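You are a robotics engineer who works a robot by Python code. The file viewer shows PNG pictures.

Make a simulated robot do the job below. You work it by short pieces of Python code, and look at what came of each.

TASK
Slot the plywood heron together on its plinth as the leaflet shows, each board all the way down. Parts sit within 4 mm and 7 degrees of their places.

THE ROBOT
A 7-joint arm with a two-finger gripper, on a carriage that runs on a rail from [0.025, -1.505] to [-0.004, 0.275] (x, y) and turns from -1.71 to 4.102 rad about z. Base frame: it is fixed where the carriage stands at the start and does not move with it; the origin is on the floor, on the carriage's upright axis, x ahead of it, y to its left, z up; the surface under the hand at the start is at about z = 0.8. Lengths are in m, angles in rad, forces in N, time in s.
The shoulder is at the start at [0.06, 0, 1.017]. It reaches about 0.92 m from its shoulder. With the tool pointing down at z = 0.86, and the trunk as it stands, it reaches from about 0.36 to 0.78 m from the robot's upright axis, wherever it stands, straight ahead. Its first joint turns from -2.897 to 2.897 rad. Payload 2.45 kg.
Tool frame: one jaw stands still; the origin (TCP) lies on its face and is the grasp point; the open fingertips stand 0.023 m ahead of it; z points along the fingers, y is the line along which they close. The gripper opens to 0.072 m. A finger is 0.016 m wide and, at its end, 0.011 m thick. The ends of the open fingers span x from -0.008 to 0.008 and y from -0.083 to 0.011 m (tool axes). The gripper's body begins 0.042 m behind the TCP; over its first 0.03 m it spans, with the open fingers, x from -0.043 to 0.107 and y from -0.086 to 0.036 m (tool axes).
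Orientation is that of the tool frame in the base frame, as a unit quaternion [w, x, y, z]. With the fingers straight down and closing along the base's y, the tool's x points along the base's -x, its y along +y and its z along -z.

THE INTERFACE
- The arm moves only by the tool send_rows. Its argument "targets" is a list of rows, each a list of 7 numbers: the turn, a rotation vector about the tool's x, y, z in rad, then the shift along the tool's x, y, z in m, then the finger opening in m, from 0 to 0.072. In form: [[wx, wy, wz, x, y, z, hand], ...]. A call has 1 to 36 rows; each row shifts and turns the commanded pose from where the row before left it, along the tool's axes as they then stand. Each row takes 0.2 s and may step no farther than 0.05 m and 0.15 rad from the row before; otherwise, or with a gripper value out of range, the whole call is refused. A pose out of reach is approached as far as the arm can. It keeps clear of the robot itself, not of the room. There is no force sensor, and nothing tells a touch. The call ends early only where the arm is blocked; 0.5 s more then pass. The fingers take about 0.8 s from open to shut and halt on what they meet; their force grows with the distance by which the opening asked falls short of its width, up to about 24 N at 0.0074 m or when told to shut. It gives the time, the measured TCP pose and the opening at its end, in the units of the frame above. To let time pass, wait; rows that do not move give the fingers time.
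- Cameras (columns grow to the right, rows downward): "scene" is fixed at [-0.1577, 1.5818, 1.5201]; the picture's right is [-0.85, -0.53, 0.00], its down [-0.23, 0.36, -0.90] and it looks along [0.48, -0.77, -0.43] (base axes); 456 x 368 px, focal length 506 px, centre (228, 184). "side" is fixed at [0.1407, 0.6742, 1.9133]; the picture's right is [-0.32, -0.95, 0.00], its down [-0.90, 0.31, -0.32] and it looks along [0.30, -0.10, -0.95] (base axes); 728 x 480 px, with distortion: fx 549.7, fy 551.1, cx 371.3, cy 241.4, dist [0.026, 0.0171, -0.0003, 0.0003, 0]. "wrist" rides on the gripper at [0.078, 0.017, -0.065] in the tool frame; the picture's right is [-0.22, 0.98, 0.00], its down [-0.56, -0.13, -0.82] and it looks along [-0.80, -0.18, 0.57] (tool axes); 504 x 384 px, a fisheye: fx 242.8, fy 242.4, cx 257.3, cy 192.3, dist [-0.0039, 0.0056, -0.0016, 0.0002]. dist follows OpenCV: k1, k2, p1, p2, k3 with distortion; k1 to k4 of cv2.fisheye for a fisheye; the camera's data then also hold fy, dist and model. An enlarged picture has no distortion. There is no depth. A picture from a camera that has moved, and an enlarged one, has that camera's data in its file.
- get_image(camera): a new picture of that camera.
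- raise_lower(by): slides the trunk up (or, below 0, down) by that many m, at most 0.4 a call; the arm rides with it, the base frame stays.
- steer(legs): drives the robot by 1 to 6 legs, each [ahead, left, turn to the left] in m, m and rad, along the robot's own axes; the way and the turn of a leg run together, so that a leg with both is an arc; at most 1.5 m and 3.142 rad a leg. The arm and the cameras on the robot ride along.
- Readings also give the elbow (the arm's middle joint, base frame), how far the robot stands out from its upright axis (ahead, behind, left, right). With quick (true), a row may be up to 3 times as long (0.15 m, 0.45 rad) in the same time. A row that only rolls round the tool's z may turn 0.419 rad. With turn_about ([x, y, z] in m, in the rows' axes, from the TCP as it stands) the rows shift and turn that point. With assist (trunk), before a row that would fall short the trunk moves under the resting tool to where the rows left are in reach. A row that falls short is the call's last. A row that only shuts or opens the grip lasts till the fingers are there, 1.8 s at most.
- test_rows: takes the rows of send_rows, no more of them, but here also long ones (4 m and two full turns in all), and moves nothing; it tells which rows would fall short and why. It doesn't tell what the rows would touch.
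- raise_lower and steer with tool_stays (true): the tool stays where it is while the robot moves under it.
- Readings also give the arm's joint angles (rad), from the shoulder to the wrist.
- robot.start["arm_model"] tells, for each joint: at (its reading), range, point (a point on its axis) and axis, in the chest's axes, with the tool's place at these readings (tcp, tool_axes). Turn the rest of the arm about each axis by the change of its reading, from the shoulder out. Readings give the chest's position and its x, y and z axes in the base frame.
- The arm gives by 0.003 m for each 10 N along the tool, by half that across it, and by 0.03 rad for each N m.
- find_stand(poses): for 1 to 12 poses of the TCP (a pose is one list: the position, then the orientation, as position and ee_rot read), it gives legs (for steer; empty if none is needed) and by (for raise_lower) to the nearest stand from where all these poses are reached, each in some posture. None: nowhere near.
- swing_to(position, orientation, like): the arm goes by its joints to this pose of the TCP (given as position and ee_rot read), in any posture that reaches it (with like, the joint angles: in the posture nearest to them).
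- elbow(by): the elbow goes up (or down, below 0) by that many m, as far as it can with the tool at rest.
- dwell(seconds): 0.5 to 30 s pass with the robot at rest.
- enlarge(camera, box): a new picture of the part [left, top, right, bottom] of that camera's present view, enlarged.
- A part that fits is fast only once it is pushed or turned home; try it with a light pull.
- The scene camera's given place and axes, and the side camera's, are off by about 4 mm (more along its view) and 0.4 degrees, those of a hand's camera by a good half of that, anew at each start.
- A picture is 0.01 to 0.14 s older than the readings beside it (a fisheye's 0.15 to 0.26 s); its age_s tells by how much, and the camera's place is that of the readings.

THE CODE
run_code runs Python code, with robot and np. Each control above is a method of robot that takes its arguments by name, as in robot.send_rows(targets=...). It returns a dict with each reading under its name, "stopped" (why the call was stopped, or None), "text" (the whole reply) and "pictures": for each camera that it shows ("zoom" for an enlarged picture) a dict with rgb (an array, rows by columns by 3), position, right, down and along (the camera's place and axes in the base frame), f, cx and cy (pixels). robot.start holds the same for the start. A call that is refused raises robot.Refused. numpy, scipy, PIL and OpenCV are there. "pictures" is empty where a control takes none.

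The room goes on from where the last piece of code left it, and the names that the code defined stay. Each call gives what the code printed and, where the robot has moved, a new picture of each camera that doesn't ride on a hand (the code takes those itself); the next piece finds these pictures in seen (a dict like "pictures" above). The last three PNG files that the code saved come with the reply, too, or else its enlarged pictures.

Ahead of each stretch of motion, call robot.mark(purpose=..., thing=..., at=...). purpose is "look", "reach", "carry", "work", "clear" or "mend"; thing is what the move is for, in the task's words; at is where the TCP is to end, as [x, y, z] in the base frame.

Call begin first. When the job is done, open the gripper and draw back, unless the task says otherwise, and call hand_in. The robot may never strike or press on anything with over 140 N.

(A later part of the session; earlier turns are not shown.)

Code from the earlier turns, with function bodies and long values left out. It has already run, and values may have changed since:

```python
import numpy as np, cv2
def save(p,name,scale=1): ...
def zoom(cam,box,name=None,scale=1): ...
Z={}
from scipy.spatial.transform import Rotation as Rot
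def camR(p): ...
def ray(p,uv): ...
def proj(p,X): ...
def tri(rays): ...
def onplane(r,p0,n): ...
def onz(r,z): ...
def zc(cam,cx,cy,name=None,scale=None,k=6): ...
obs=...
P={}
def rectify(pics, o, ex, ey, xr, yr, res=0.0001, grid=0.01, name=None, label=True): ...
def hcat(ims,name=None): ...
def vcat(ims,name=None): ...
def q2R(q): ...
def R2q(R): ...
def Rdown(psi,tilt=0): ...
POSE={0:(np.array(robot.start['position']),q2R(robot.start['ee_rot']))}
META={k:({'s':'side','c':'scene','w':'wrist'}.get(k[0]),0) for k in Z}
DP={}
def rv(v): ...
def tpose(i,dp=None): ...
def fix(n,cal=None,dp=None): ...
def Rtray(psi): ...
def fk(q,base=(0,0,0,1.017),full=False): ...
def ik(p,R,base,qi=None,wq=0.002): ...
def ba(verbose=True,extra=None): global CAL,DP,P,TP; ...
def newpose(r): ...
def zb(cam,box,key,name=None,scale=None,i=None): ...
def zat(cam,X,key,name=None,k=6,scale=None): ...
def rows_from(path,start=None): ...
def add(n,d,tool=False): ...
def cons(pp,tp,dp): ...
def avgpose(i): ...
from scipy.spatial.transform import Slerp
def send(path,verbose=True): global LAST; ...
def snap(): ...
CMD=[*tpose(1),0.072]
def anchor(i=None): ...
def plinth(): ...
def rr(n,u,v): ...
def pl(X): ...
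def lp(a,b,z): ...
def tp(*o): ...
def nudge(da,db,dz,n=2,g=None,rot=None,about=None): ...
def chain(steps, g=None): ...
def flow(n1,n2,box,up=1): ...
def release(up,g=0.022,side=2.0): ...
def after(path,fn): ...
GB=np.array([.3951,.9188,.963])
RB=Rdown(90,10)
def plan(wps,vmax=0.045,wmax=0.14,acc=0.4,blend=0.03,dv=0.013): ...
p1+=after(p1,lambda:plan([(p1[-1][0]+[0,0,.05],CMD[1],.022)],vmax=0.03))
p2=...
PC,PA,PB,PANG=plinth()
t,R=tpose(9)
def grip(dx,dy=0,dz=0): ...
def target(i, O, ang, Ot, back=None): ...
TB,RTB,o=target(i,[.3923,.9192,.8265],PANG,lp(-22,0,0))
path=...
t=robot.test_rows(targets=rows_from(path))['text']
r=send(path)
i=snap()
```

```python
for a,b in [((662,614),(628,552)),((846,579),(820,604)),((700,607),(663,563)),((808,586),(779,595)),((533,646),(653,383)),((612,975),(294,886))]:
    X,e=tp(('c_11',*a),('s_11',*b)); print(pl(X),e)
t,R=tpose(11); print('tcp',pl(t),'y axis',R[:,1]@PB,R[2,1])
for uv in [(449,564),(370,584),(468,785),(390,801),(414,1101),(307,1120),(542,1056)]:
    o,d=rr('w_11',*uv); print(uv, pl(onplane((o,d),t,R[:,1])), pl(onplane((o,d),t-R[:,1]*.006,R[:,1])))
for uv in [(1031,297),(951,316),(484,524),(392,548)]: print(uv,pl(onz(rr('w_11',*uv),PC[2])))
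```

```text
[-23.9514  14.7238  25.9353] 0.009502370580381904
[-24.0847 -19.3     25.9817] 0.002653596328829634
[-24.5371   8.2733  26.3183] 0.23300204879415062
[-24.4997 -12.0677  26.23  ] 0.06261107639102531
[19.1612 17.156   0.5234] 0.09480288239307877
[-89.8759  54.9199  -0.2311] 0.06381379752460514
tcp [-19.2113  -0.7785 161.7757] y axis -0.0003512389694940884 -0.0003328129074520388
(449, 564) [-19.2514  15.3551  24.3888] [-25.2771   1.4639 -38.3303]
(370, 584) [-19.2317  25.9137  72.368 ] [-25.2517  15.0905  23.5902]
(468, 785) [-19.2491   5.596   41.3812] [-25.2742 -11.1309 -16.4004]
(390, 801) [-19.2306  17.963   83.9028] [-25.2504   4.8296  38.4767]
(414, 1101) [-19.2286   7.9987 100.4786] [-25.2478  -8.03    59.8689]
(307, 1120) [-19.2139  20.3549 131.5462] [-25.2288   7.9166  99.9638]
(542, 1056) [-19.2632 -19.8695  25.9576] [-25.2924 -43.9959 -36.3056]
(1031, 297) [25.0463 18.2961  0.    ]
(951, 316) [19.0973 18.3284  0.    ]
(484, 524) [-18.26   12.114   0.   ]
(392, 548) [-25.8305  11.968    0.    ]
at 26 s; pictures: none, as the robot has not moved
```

```python
def ez(): return (POSE[max(POSE)][0]-CMD[0])[2]*1000
e0=ez()
robot.mark(purpose='work',thing='second leg',at=TB.tolist())
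r=send(chain([(-.2,2.2,-1.2),(-.2,2.3,-4.5),(-.2,2.3,-10)])); i=snap(); print(pl(tpose(i)[0]))
if ez()-e0<3:
    z=pl(tpose(i)[0])[2]; rem=z-135.7
    r=send(chain([(0,0,-rem*.35),(0,0,-rem*.75),(0,0,-rem),(0,0,-rem-4.5)])); i=snap(); print(pl(tpose(i)[0]))
zat('scene',lp(0,0,25),'c_12','a.png')
zat('side',lp(0,0,12),'s_12','c.png',k=6)
```

```text
t 27.4 rows 3 pos [0.4691, 0.3749, 0.9791] err mm [-1.635  -1.0165 -2.664 ] rot err mrad [ 3.6226 -0.4289  0.6152] gap 0.0062 q [-0.134, 0.358, -0.398, 2.128, 0.297, 0.717, 1.721] chest z 1.0167
pose 12 [0.4696 0.3744 0.9789] err mm [-1.1416 -1.4843 -2.8624] mrad [ 3.3198 -0.9233  1.0947]
[-19.279    0.6583 151.8091]
t 28.3 rows 4 pos [0.4702, 0.3745, 0.9636] err mm [-0.535  -1.4165  2.4452] rot err mrad [ 2.7719 -3.1146  0.3783] gap 0.0062 q [-0.115, 0.387, -0.377, 2.143, 0.351, 0.667, 1.695] chest z 1.0169
pose 13 [0.4703 0.3748 0.9638] err mm [-0.4679 -1.1149  2.6927] mrad [ 3.2697 -3.0183 -0.1781]
[-18.9408   1.3481 136.7551]
at 28 s; pictures: scene, side, a.png, c.png
```

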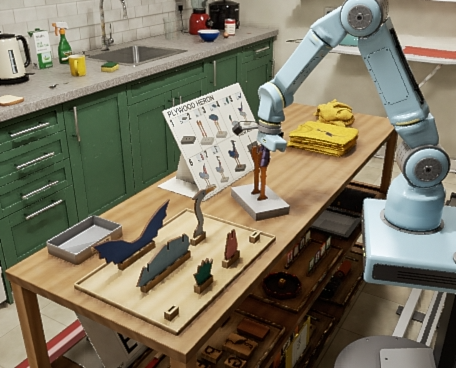

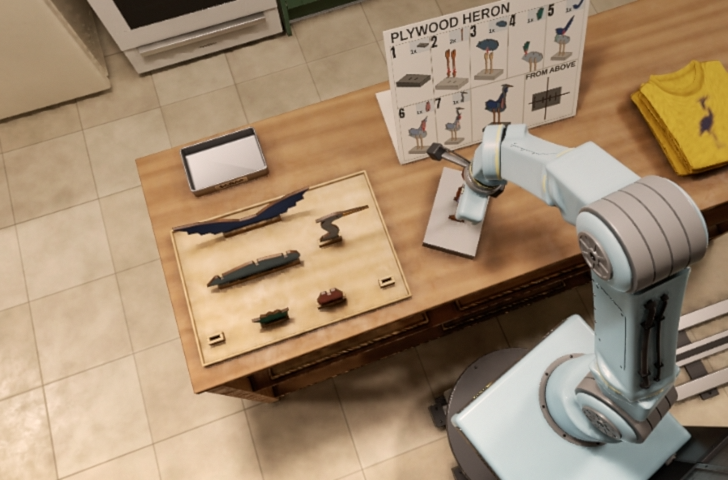

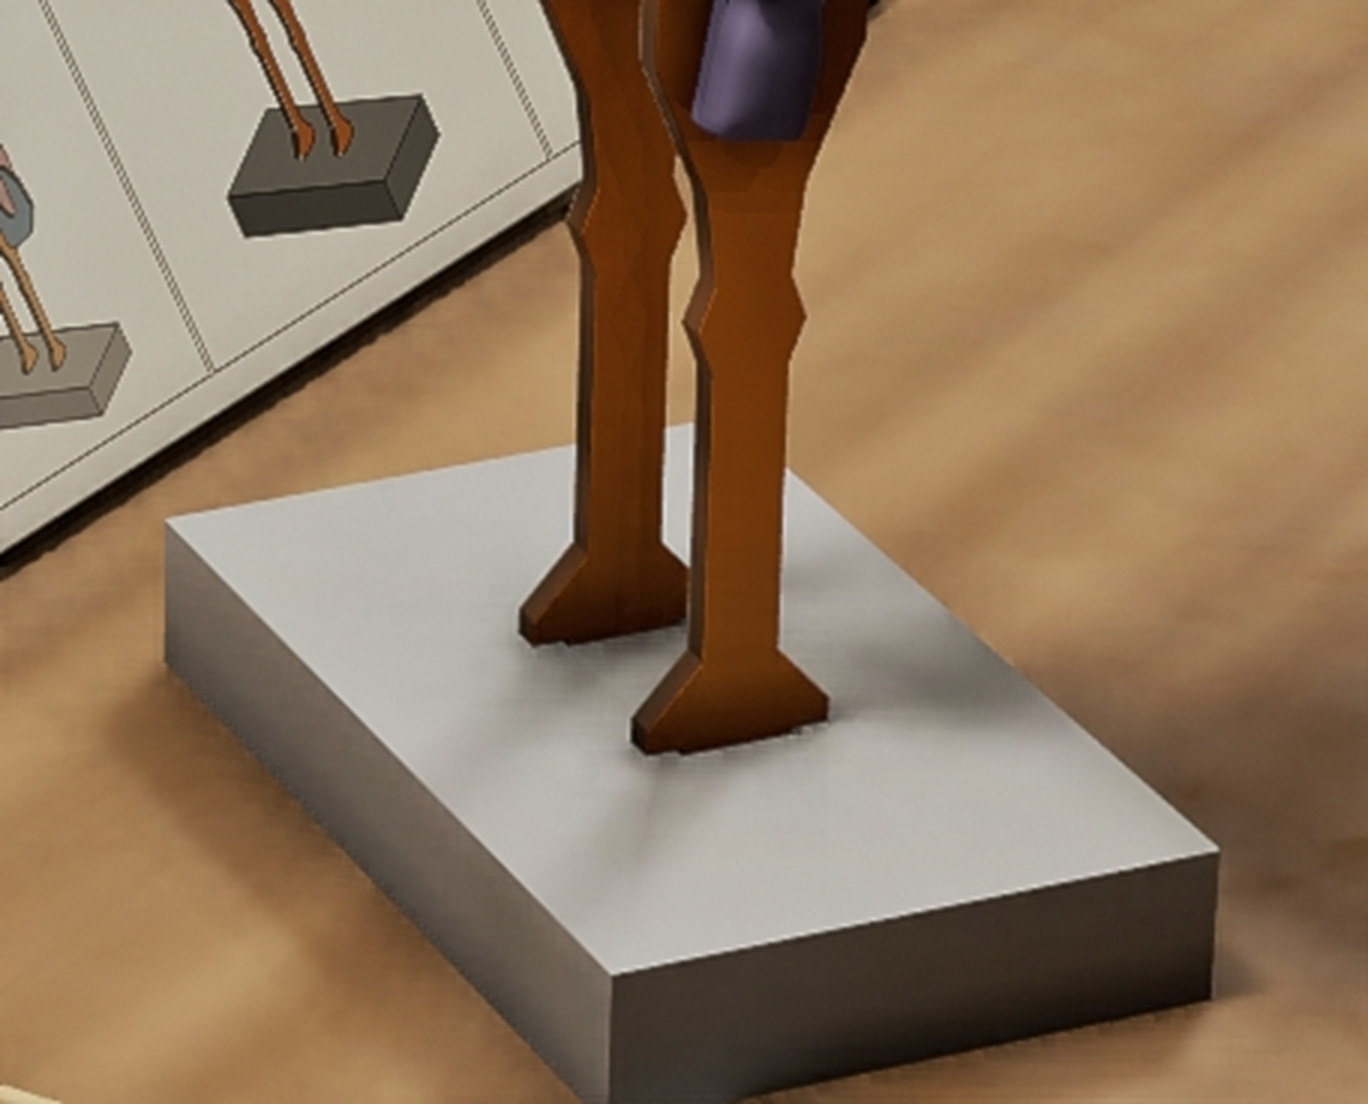

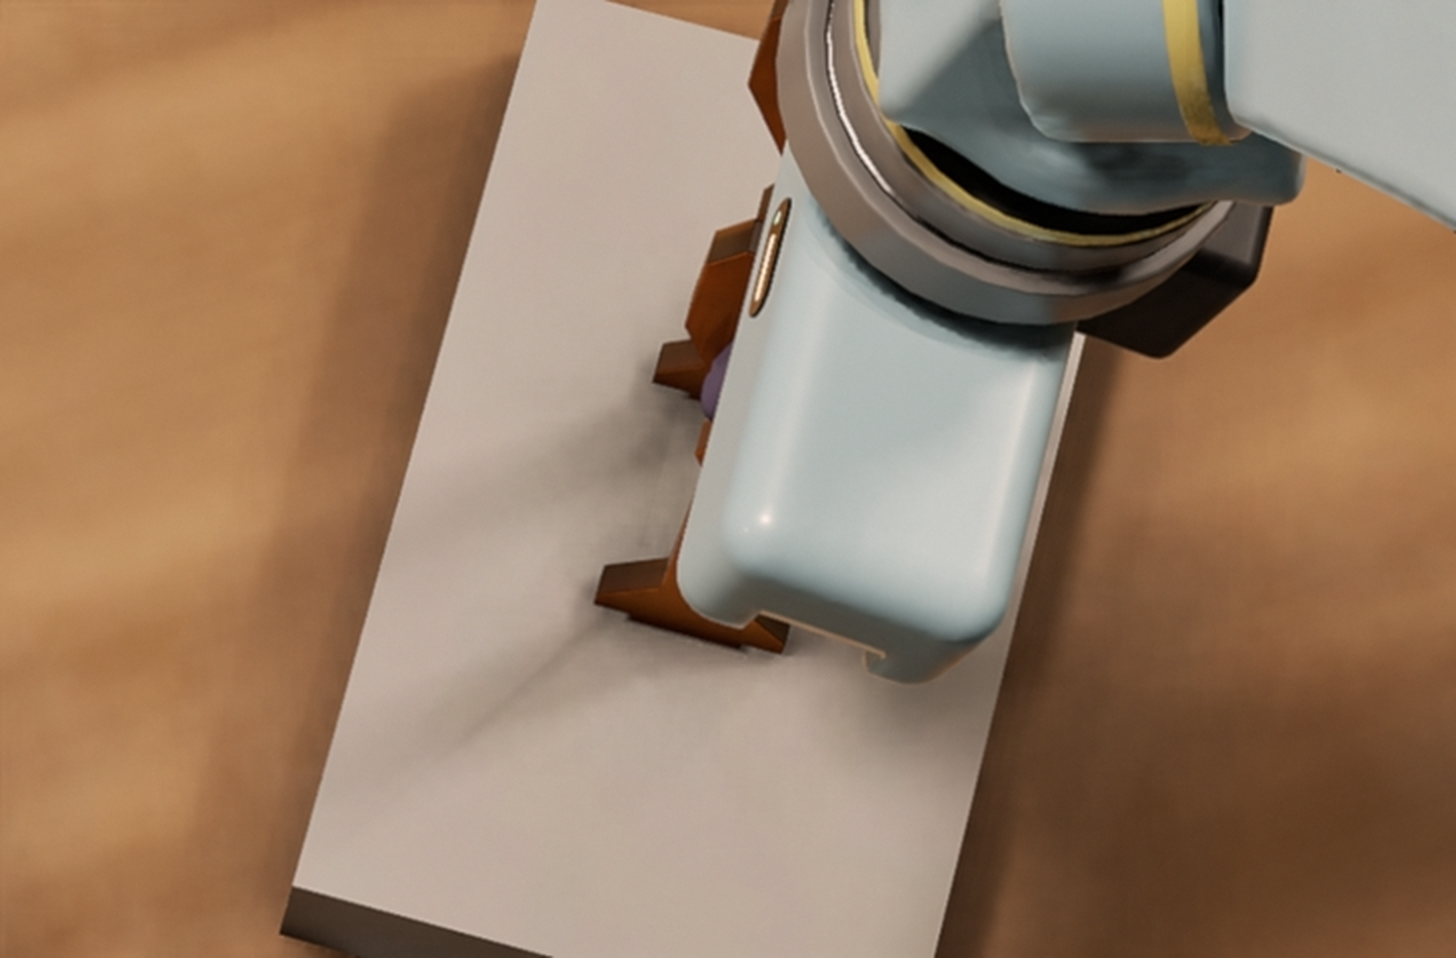

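```python
for a,b in [((645,756),(594,603)),((828,719),(782,654))]:
    X,e=tp(('c_12',*a),('s_12',*b)); print(pl(X),e)
for k in ['btip','btsL','btsR','bfsL','bfsR','bnose']: print(k,P[k])
bm=np.mean([onplane(rr('s_body',u,v),[.4941,0,0],np.array([1.,0,0])) for u,v in [(742,366),(778,355)]],0); print('mid slot',bm)
CMD[0]=CMD[0]+np.array([-.0004,-.0008,-.001])
GD=np.array([.5001,bm[1],.865]); RD_=Rdown(90)
p1=release(4.5,side=3.5)
p1+=after(p1,lambda:plan([(p1[-1][0]+[0,0,.052],CMD[1],.022)],vmax=0.03))
p2=after(p1,lambda:plan([(p1[-1][0]+[0,.05,.012],CMD[1],.022),(GD+[.005,-.08,.15],RD_,.022),(GD+[.006,-.005,.085],RD_,.022),(GD+[.006,0,.04],RD_,.022,.025),(GD+[.0035,0,0],RD_,.022,.018)],blend=0.03))
print(np.array([p for p,R,g in p1+p2]))
t=robot.test_rows(targets=rows_from(p1+p2))['text']; print(t); assert 'every row' in t
robot.mark(purpose='clear',thing='second leg',at=p1[-1][0].tolist()); send(p1); i=snap()
zat('wrist',lp(-5,0,150),'w_14',k=3)
zat('scene',lp(0,0,140),'c_14','c.png')
robot.mark(purpose='reach',thing='body',at=GD.tolist()); send(p2); i=snap()
zat('scene',GD,'c_15','a.png')
zb('wrist',[180,20,320,240],'w_15','b.png')
```

```text
[-24.4194  17.2491   0.2425] 0.033676494122847754
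[-24.6215 -16.7625   0.5299] 0.06258101301785012
btip [0.4942 0.9078 0.8312]
btsL [0.4943 0.8742 0.8491]
btsR [0.4942 0.8682 0.8493]
bfsL [0.4943 0.7409 0.8581]
bfsR [0.4943 0.7348 0.8581]
bnose [0.4944 0.7101 0.8384]
mid slot [0.4941 0.796  0.8667]
[[0.4703 0.3751 0.9647]
 [0.4703 0.3751 0.9647]
 [0.4732 0.3731 0.9677]
 [0.4732 0.3731 0.9785]
 [0.4732 0.3731 0.9987]
 [0.4732 0.3731 1.0132]
 [0.4732 0.3731 1.0197]
 [0.4732 0.3878 1.0232]
 [0.4738 0.4207 1.0295]
 [0.4777 0.4643 1.0293]
 [0.4824 0.5078 1.0268]
 [0.4872 0.5513 1.0244]
 [0.4919 0.5948 1.0219]
 [0.4966 0.6383 1.0194]
 [0.5014 0.6818 1.0169]
 [0.5049 0.7236 1.006 ]
 [0.5057 0.7576 0.979 ]
 [0.506  0.7827 0.9554]
 [0.5061 0.7927 0.9327]
 [0.5059 0.7952 0.9092]
 [0.5052 0.796  0.8914]
 [0.5042 0.796  0.8741]
 [0.5036 0.796  0.865 ]]
every row is in reach
t 30.4 rows 7 pos [0.474, 0.3738, 1.0209] err mm [0.8031 0.6984 1.2452] rot err mrad [ 4.5399 -2.197   0.5342] gap 0.0221 q [-0.175, 0.297, -0.443, 2.065, 0.18, 0.848, 1.768] chest z 1.0166
pose 14 [0.4737 0.3739 1.0205] err mm [0.5183 0.8079 0.8395] mrad [ 4.536  -2.2553  0.5445]
t 33.9 rows 16 pos [0.5049, 0.7972, 0.865] err mm [1.3    1.1683 0.    ] rot err mrad [-1.4144  1.4144 -2.8289] gap 0.0221 q [-0.597, 1.107, -0.227, 0.97, -0.129, 1.281, 1.948] chest z 1.0167
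pose 15 [0.5055 0.7972 0.8654] err mm [1.91   1.1363 0.4222] mrad [-2.5816 -0.025  -3.0133]
at 34 s; pictures: scene, side, c.png, a.png, b.png
```

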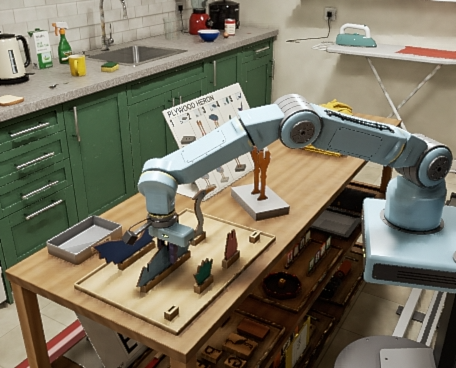

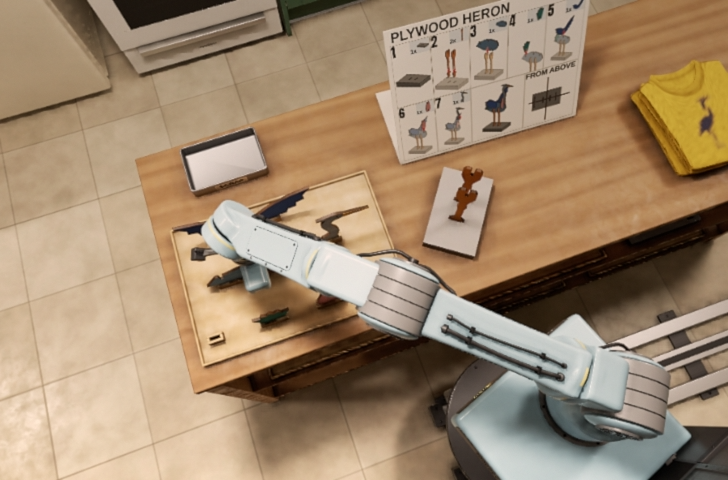

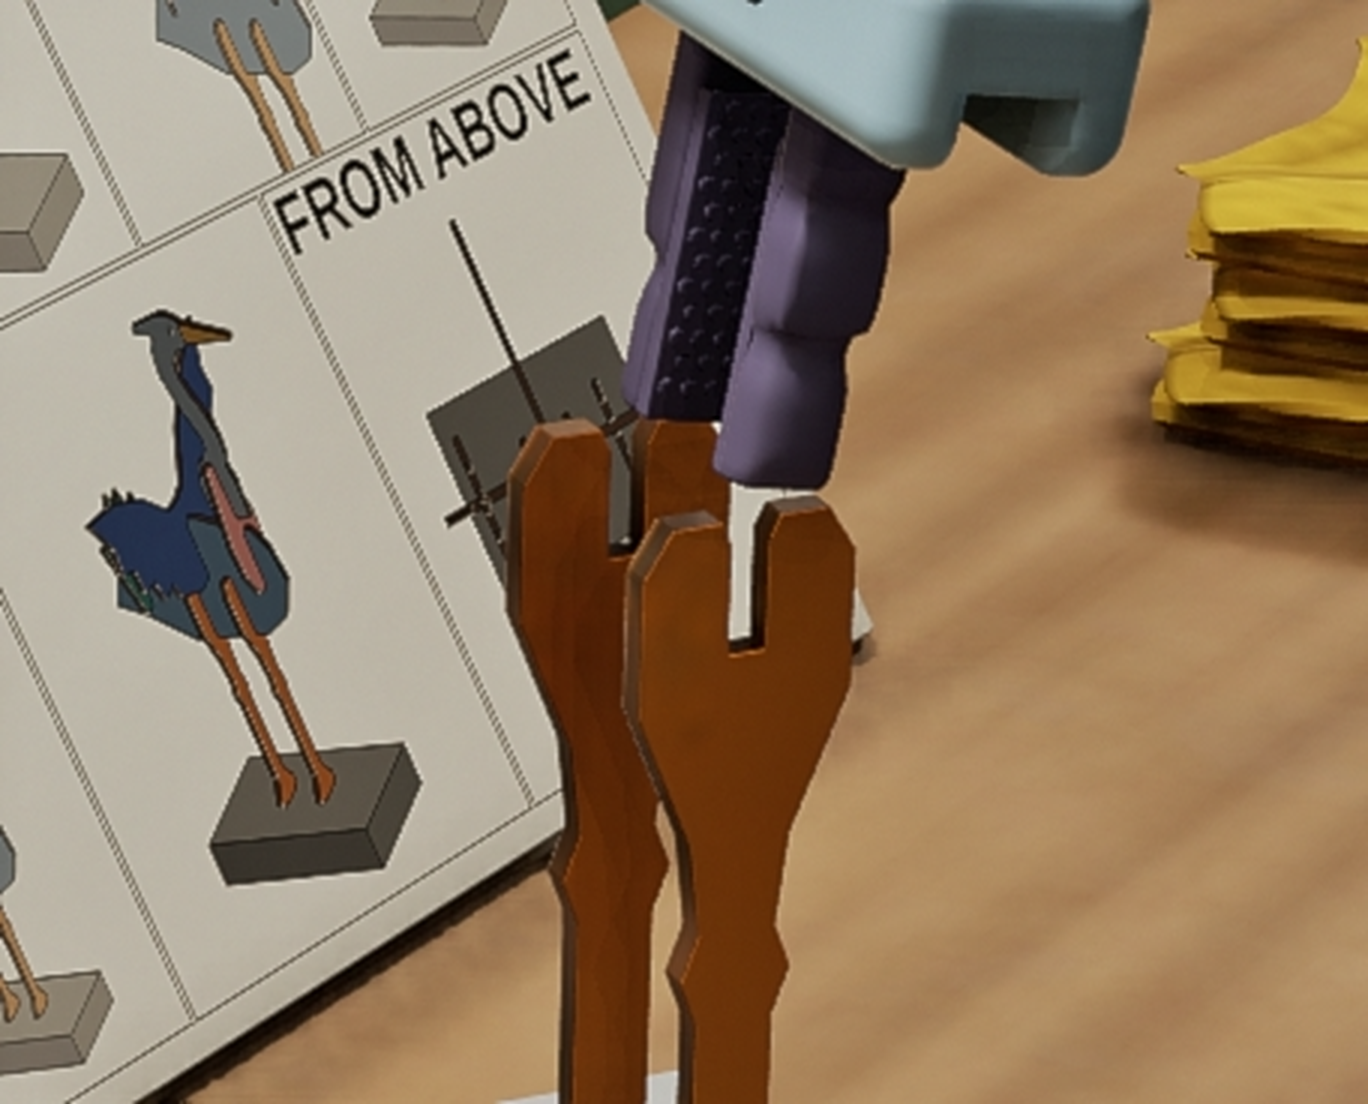

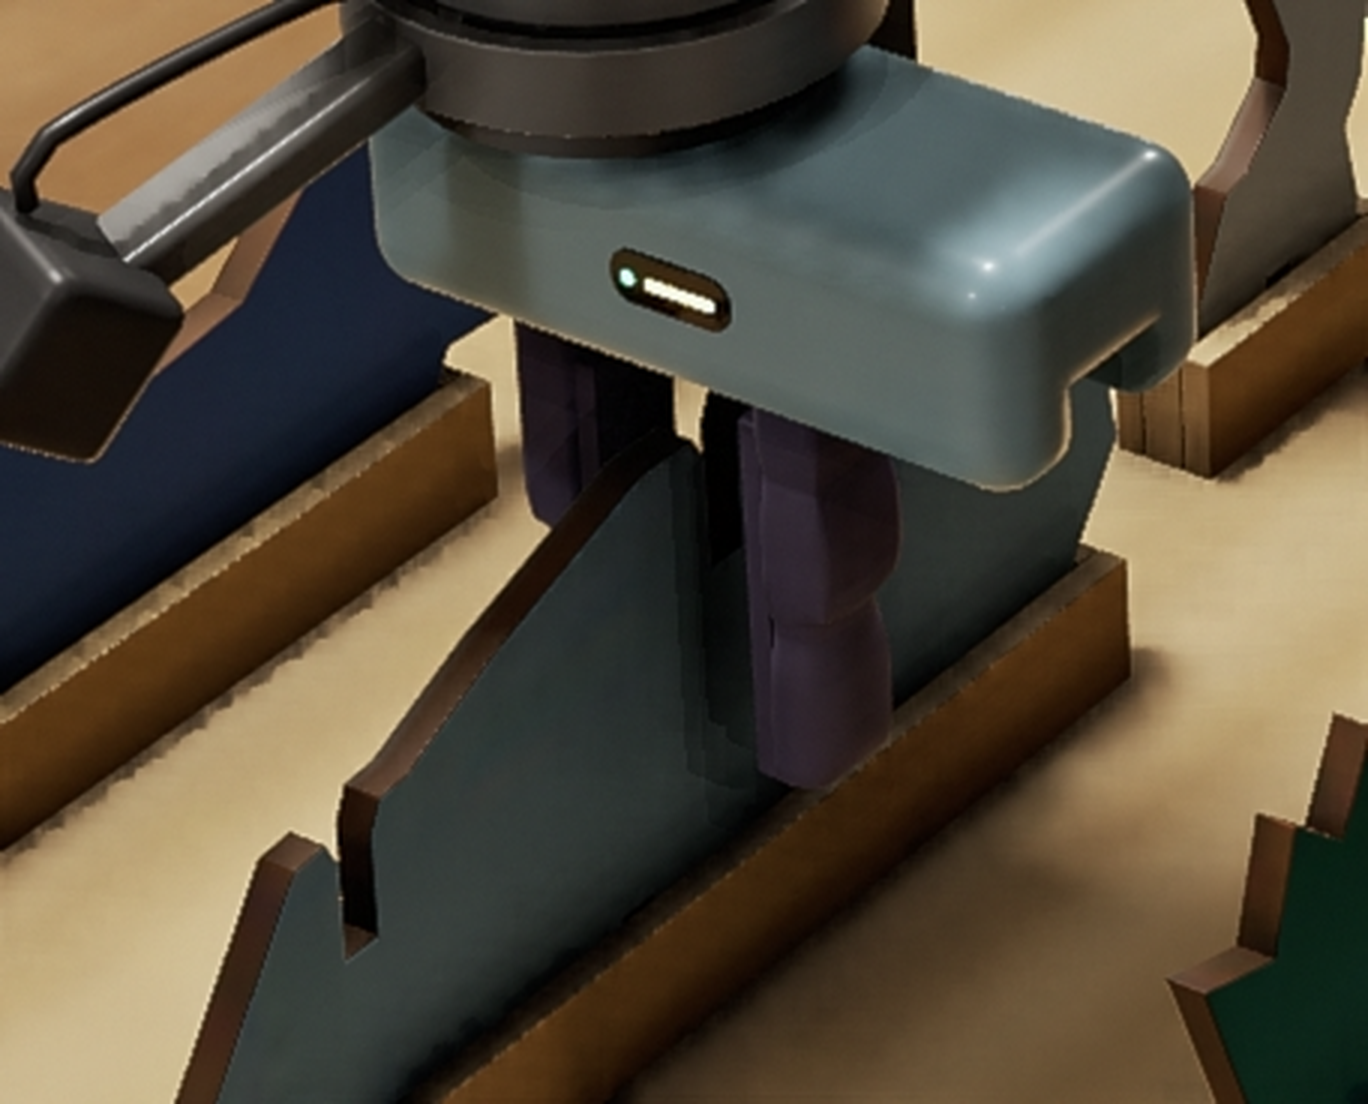

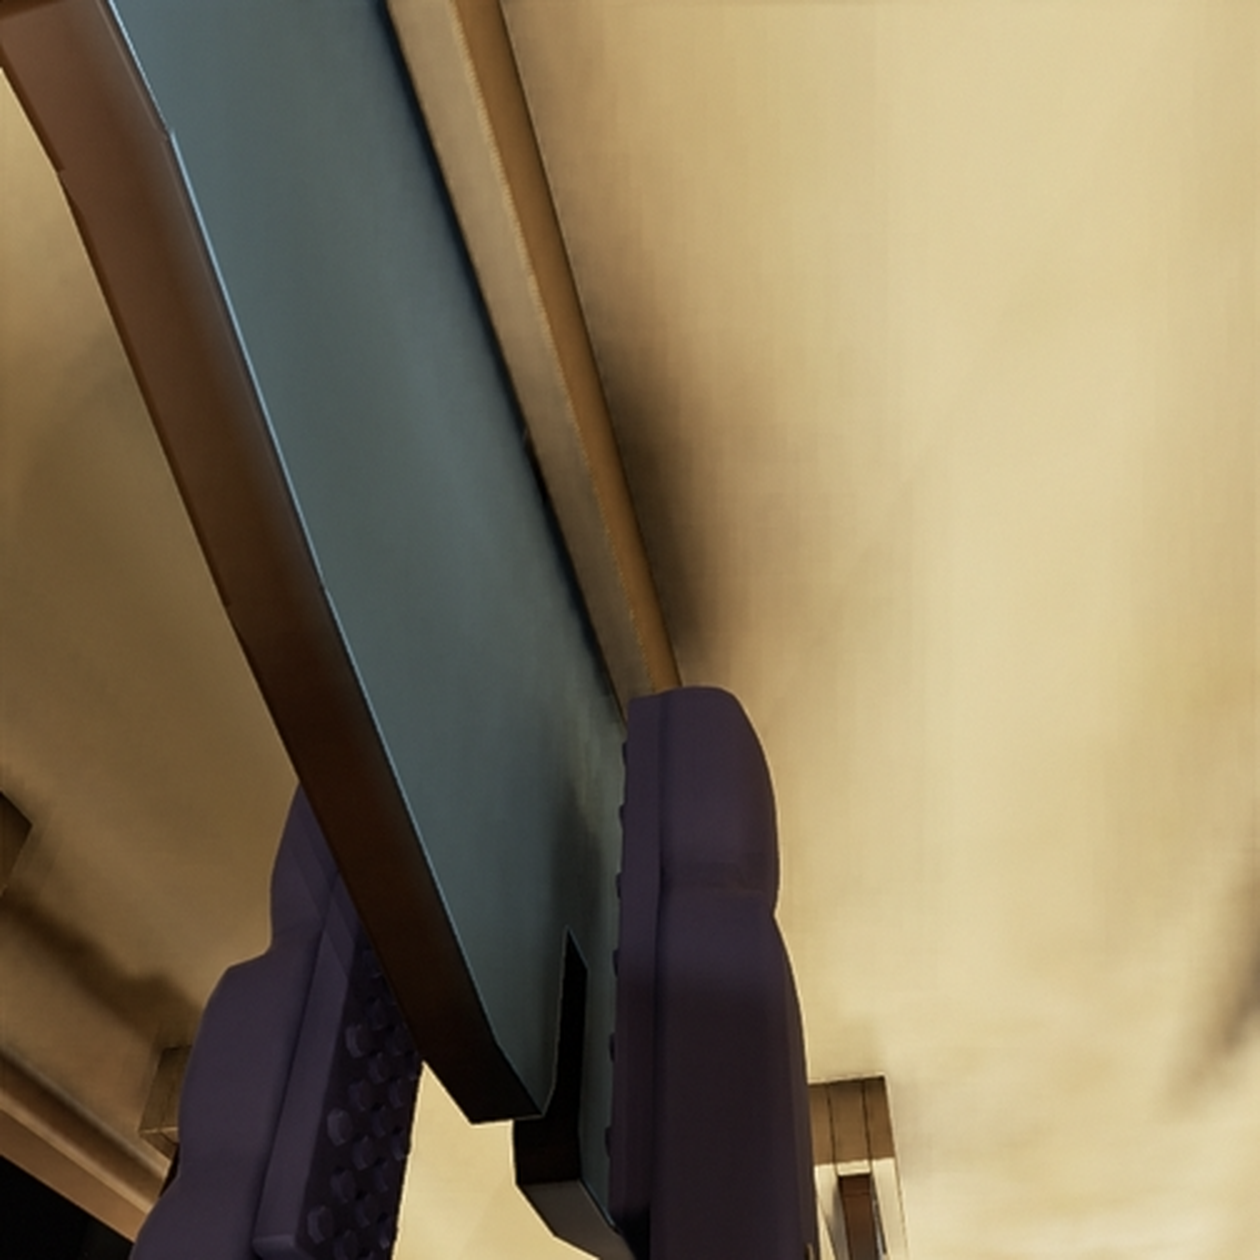

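```python
zat('side',lp(0,0,110),'s_15','a.png')
zat('scene',lp(0,0,130),'c_15p','b.png')
save(Z['w_14'],'c.png',2.5)
t,R=tpose(15)
# top corners of the body's middle slot seen by the wrist camera: depth from the 6 mm thickness
def edge6(n,uvF,uvM):
    # uvF on the fixed-jaw side, uvM on the moving-jaw side; returns tool coords of the fixed-side corner
    t,R=tpose(META[n][1]); o,d1=rr(n,*uvF); o,d2=rr(n,*uvM); o=R.T@(o-t);d1=R.T@d1;d2=R.T@d2
    s=np.linalg.lstsq(np.c_[d1,-d2],np.array([0,.006,0]),rcond=None)[0]; return (o+d1*s[0])*1000
print(edge6('w_15',(541,1117),(471,1122)),edge6('w_15',(582,1180),(519,1184)))
for uv,z in [((541,1117),.8862),((582,1180),.8862),((569,927),.866),((587,969),.866)]: print(onz(rr('w_15',*uv),z))
print(t)
```

```text
[  1.2083  -7.1219 -18.8554] [-11.8154  -7.483  -17.951 ]
[0.4995 0.8016 0.8862]
[0.4997 0.7906 0.8862]
[0.5003 0.8002 0.866 ]
[0.5001 0.794  0.866 ]
[0.5055 0.7972 0.8654]
at 34 s; pictures: a.png, b.png, c.png
```

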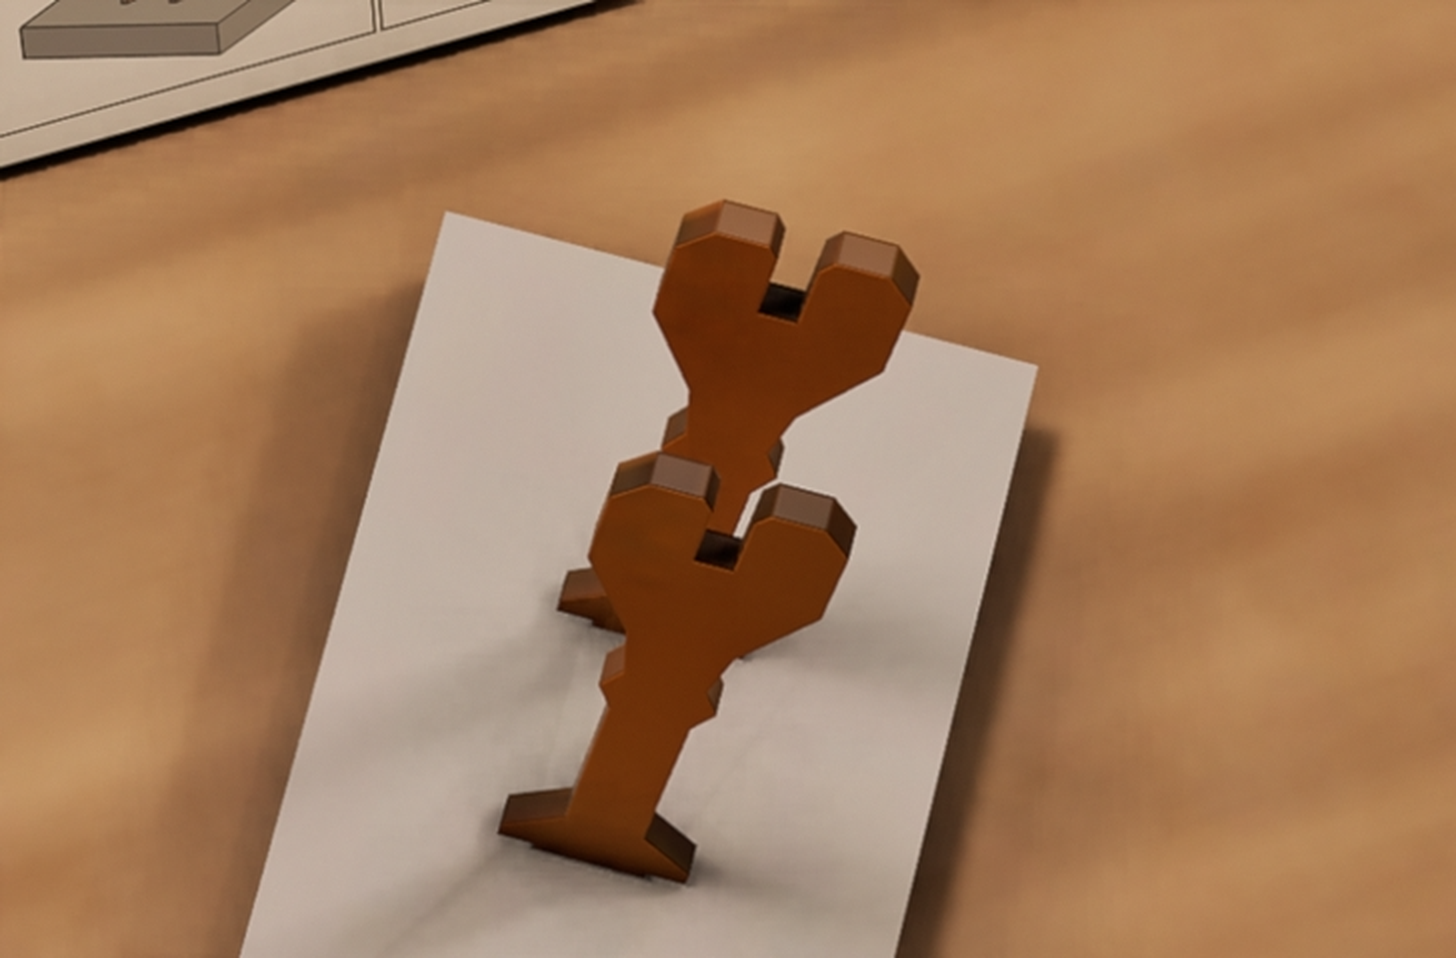

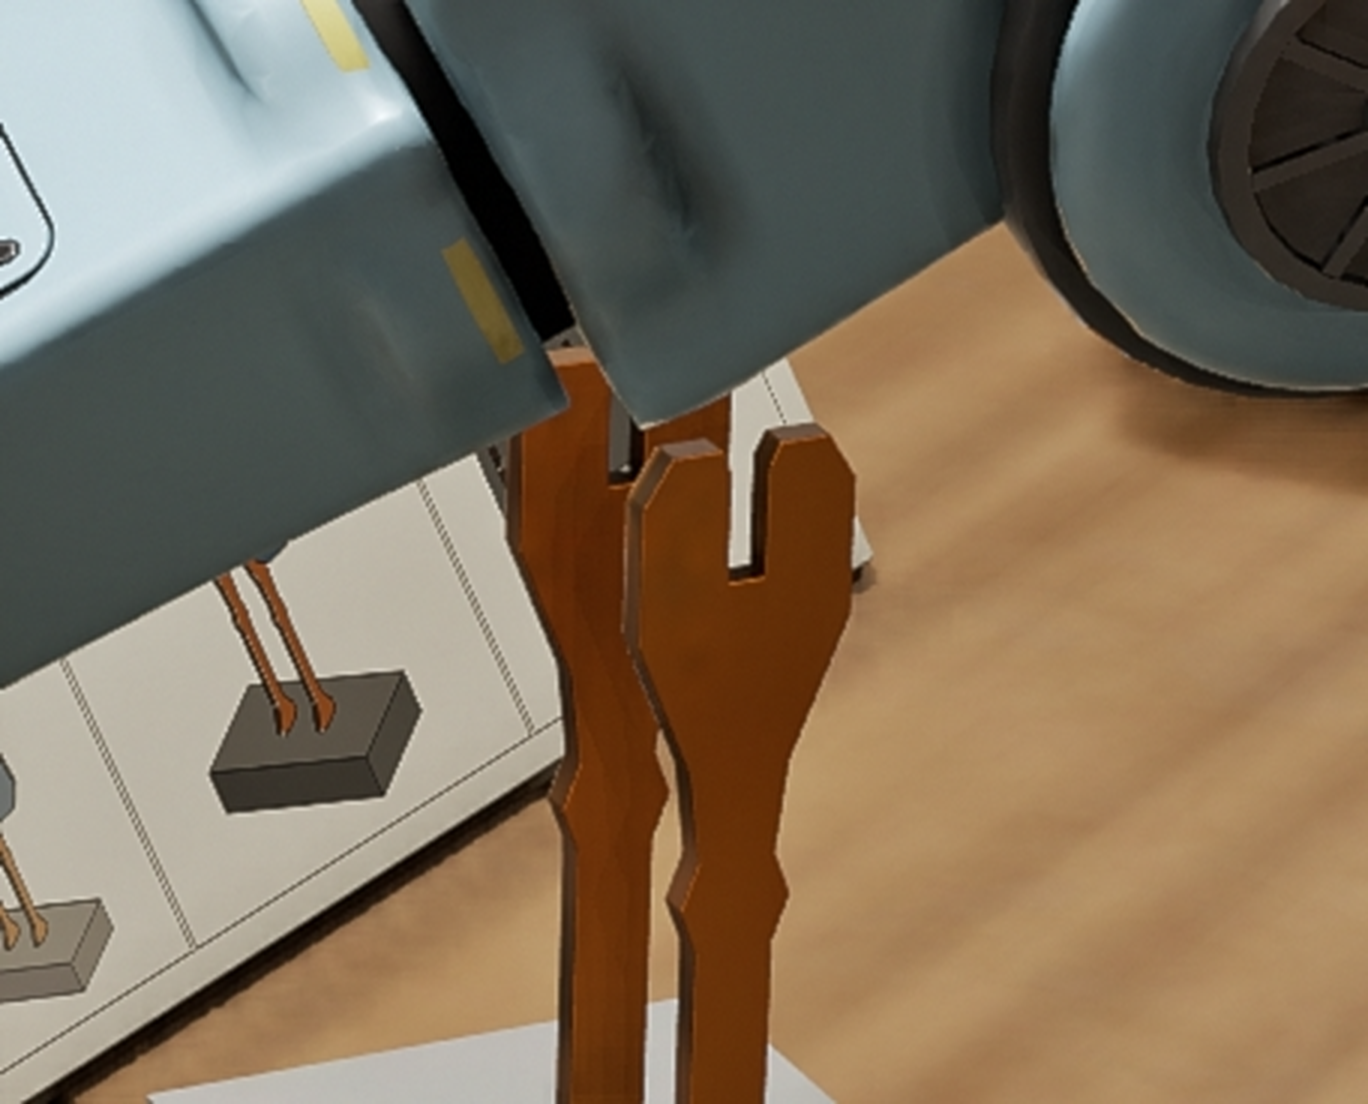

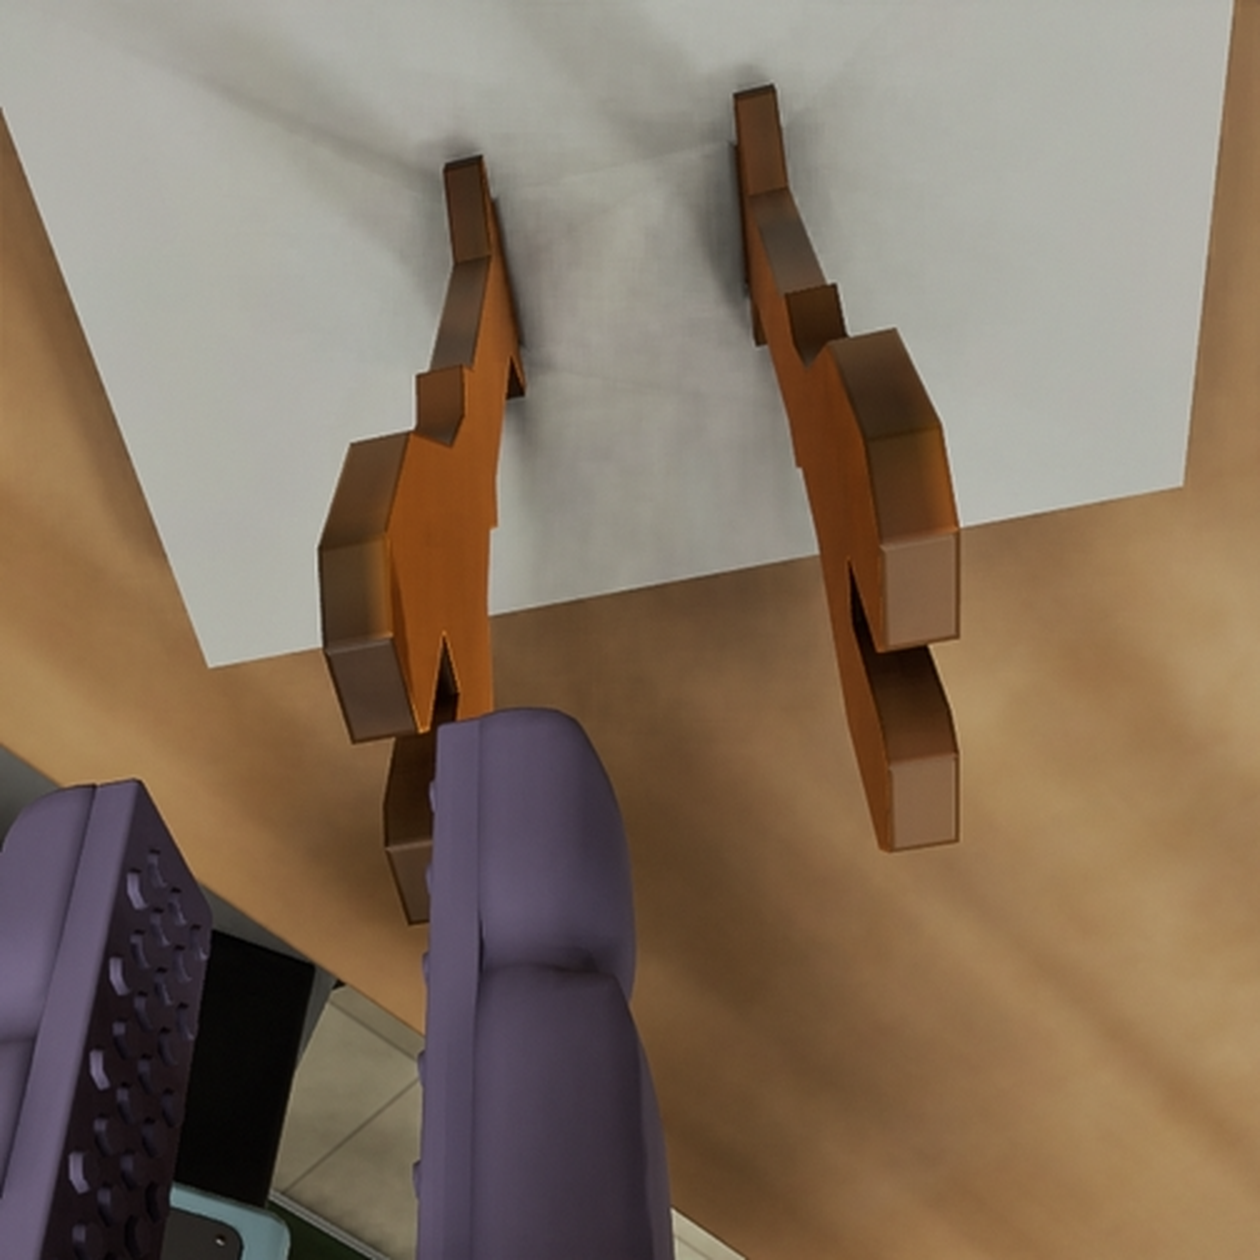

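```python
add('s_15',{'N1':(650,485),'N2':(701,498),'N3':(771,516),'N4':(821,529),'Ns1':(695,562),'Ns2':(734,572),'F1':(717,232),'F2':(769,246),'F3':(837,264),'F4':(888,277),'Fs1':(759,313),'p1':(446,211),'p2':(1038,366)})
add('c_14',{'N1':(670,533),'N2':(721,526),'N3':(778,516),'N4':(827,508),'Ns1':(729,657),'Ns2':(765,652),'F1':(555,438),'F2':(603,431),'Fs1':(609,560)})
add('w_14',{'N1':(326,651),'N2':(353,743),'N3':(387,850),'N4':(409,924),'F1':(881,547),'F2':(885,647),'F3':(890,763),'F4':(892,851),'p3':(208,668),'p2':(1184,487)})
add('c_15',{'led':(627,277)},True)
s=ba(); PC,PA,PB,PANG=plinth(); print(PC,PANG)
for k in ['N1','N2','N3','N4','Ns1','Ns2','F1','F2','F3','F4','Fs1']: print(k,pl(P[k]))
for k in ['btip','btsL','btsR','bfsL','bfsR','bnose']: print(k,P[k])
print(tpose(15)[0],DP[15]*1000,DP[14]*1000)
```

```text
res c_g2 fF [-1.0407  1.0204]
  res c_9 led [ 0.5172 -1.517 ]
  res c_14 F2 [-1.1848  0.7012]
cost 80.55229006440098 n 534 303
side [-0.8949  0.775   6.2805  4.4379  4.5823  0.6915]
scene [-2.2762 -1.0336  1.8926 -1.9864  0.9642  0.7548]
wrist [-0.9099  3.6628 -0.7992  0.5248  0.5604 -4.1989]
[0.4851 0.363  0.8276] -35.15349549095612
N1 [-24.9903  14.0455 155.6477]
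N2 [-25.0923   5.7345 155.8296]
N3 [-24.9954  -5.1241 155.9043]
N4 [-25.073  -13.208  156.1497]
Ns1 [-24.9954   3.087  132.5231]
Ns2 [-24.9229  -3.2366 132.3906]
F1 [ 19.5342  13.9014 155.6247]
F2 [ 19.58     5.5222 155.4398]
F3 [ 19.7591  -5.4052 154.8443]
F4 [ 19.4393 -13.5503 155.9663]
Fs1 [ 19.4323   3.1032 132.7659]
btip [0.4941 0.9077 0.8316]
btsL [0.4942 0.8741 0.8495]
btsR [0.4941 0.8682 0.8497]
bfsL [0.4942 0.7409 0.8585]
bfsR [0.4942 0.7349 0.8585]
bnose [0.4944 0.7101 0.8388]
[0.5058 0.7973 0.8655] [ 0.2917  0.1626  0.0995 -0.0641  0.1642 -0.0846] [-0.1705 -0.5161 -1.1843  0.7706  0.0184 -0.6024]
at 34 s; pictures: none, as the robot has not moved
```

```python
robot.mark(purpose='reach',thing='body',at=GD.tolist())
r=send(grip(-5.5,-0.8,0)); i=snap()
assert 0.004<r['finger_gap']<0.008
zat('scene',GD,'c_16',None)
TD,RTD,oD=target(i,[.4972,.7960,.8265],PANG+90,lp(0.2,0.1,132.5)); print(TD,oD,pl(TD))
Rm=Slerp([0,1],Rot.from_matrix([CMD[1],RTD]))
path=plan([(CMD[0]+[0,0,.05],CMD[1],0.,.022),(CMD[0]+[-.01,-.03,.15],CMD[1],0.),([.485,.66,1.075],Rm(0.2).as_matrix(),0.),(TD+[0,.03,.10],RTD,0.),(TD+[0,0,.08],RTD,0.,.03),(TD+[0,0,.053],RTD,0.,.014)],blend=0.025)
print(np.array([p for p,R,g in path]))
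t=robot.test_rows(targets=rows_from(path))['text']; print(t); assert 'every row' in t
robot.mark(purpose='carry',thing='body',at=TD.tolist())
r=send(path); i=snap()
zat('scene',lp(0,0,170),'c_17','a.png')
zat('wrist',lp(-5,0,160),'w_17','b.png',k=4)
zat('side',lp(-30,0,170),'s_17','c.png',k=6)
```

```text
t 34.8 rows 2 pos [0.4979, 0.7963, 0.8657] err mm [-0.2     1.0683  0.7   ] rot err mrad [ 0.     -2.8289  2.8289] gap 0.0058 q [-0.606, 1.089, -0.225, 1.009, -0.12, 1.253, 1.951] chest z 1.0168
pose 16 [0.4985 0.7961 0.8662] err mm [0.367  0.8183 1.1534] mrad [-0.3385 -2.4516  3.3778]
[0.487  0.3655 0.9998] [-0.     -0.003   0.0397] [  0.1544   3.1    172.1501]
[[0.4981 0.7952 0.8799]
 [0.498  0.7949 0.9013]
 [0.497  0.7918 0.9239]
 [0.4936 0.7818 0.9598]
 [0.4895 0.7684 1.0013]
 [0.4873 0.7373 1.0309]
 [0.4862 0.6992 1.0527]
 [0.4852 0.66   1.0722]
 [0.4853 0.6168 1.079 ]
 [0.4857 0.5731 1.0831]
 [0.486  0.5294 1.0872]
 [0.4863 0.4857 1.0913]
 [0.4867 0.4421 1.0954]
 [0.4869 0.4037 1.0981]
 [0.487  0.3779 1.088 ]
 [0.487  0.3669 1.0752]
 [0.487  0.3655 1.0617]
 [0.487  0.3655 1.0528]]
every row is in reach
t 38.9 rows 18 pos [0.4849, 0.3668, 1.0541] err mm [-2.1028  1.3343  1.347 ] rot err mrad [ 6.5173  0.3711 -4.0327] gap 0.0058 q [0.024, 0.298, -0.173, 1.902, -0.23, 1.105, 0.433] chest z 1.0172
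pose 17 [0.485  0.3671 1.0539] err mm [-2.004   1.6555  1.1257] mrad [ 5.3994 -2.1326 -4.1716]
at 39 s; pictures: scene, side, a.png, b.png, c.png
```

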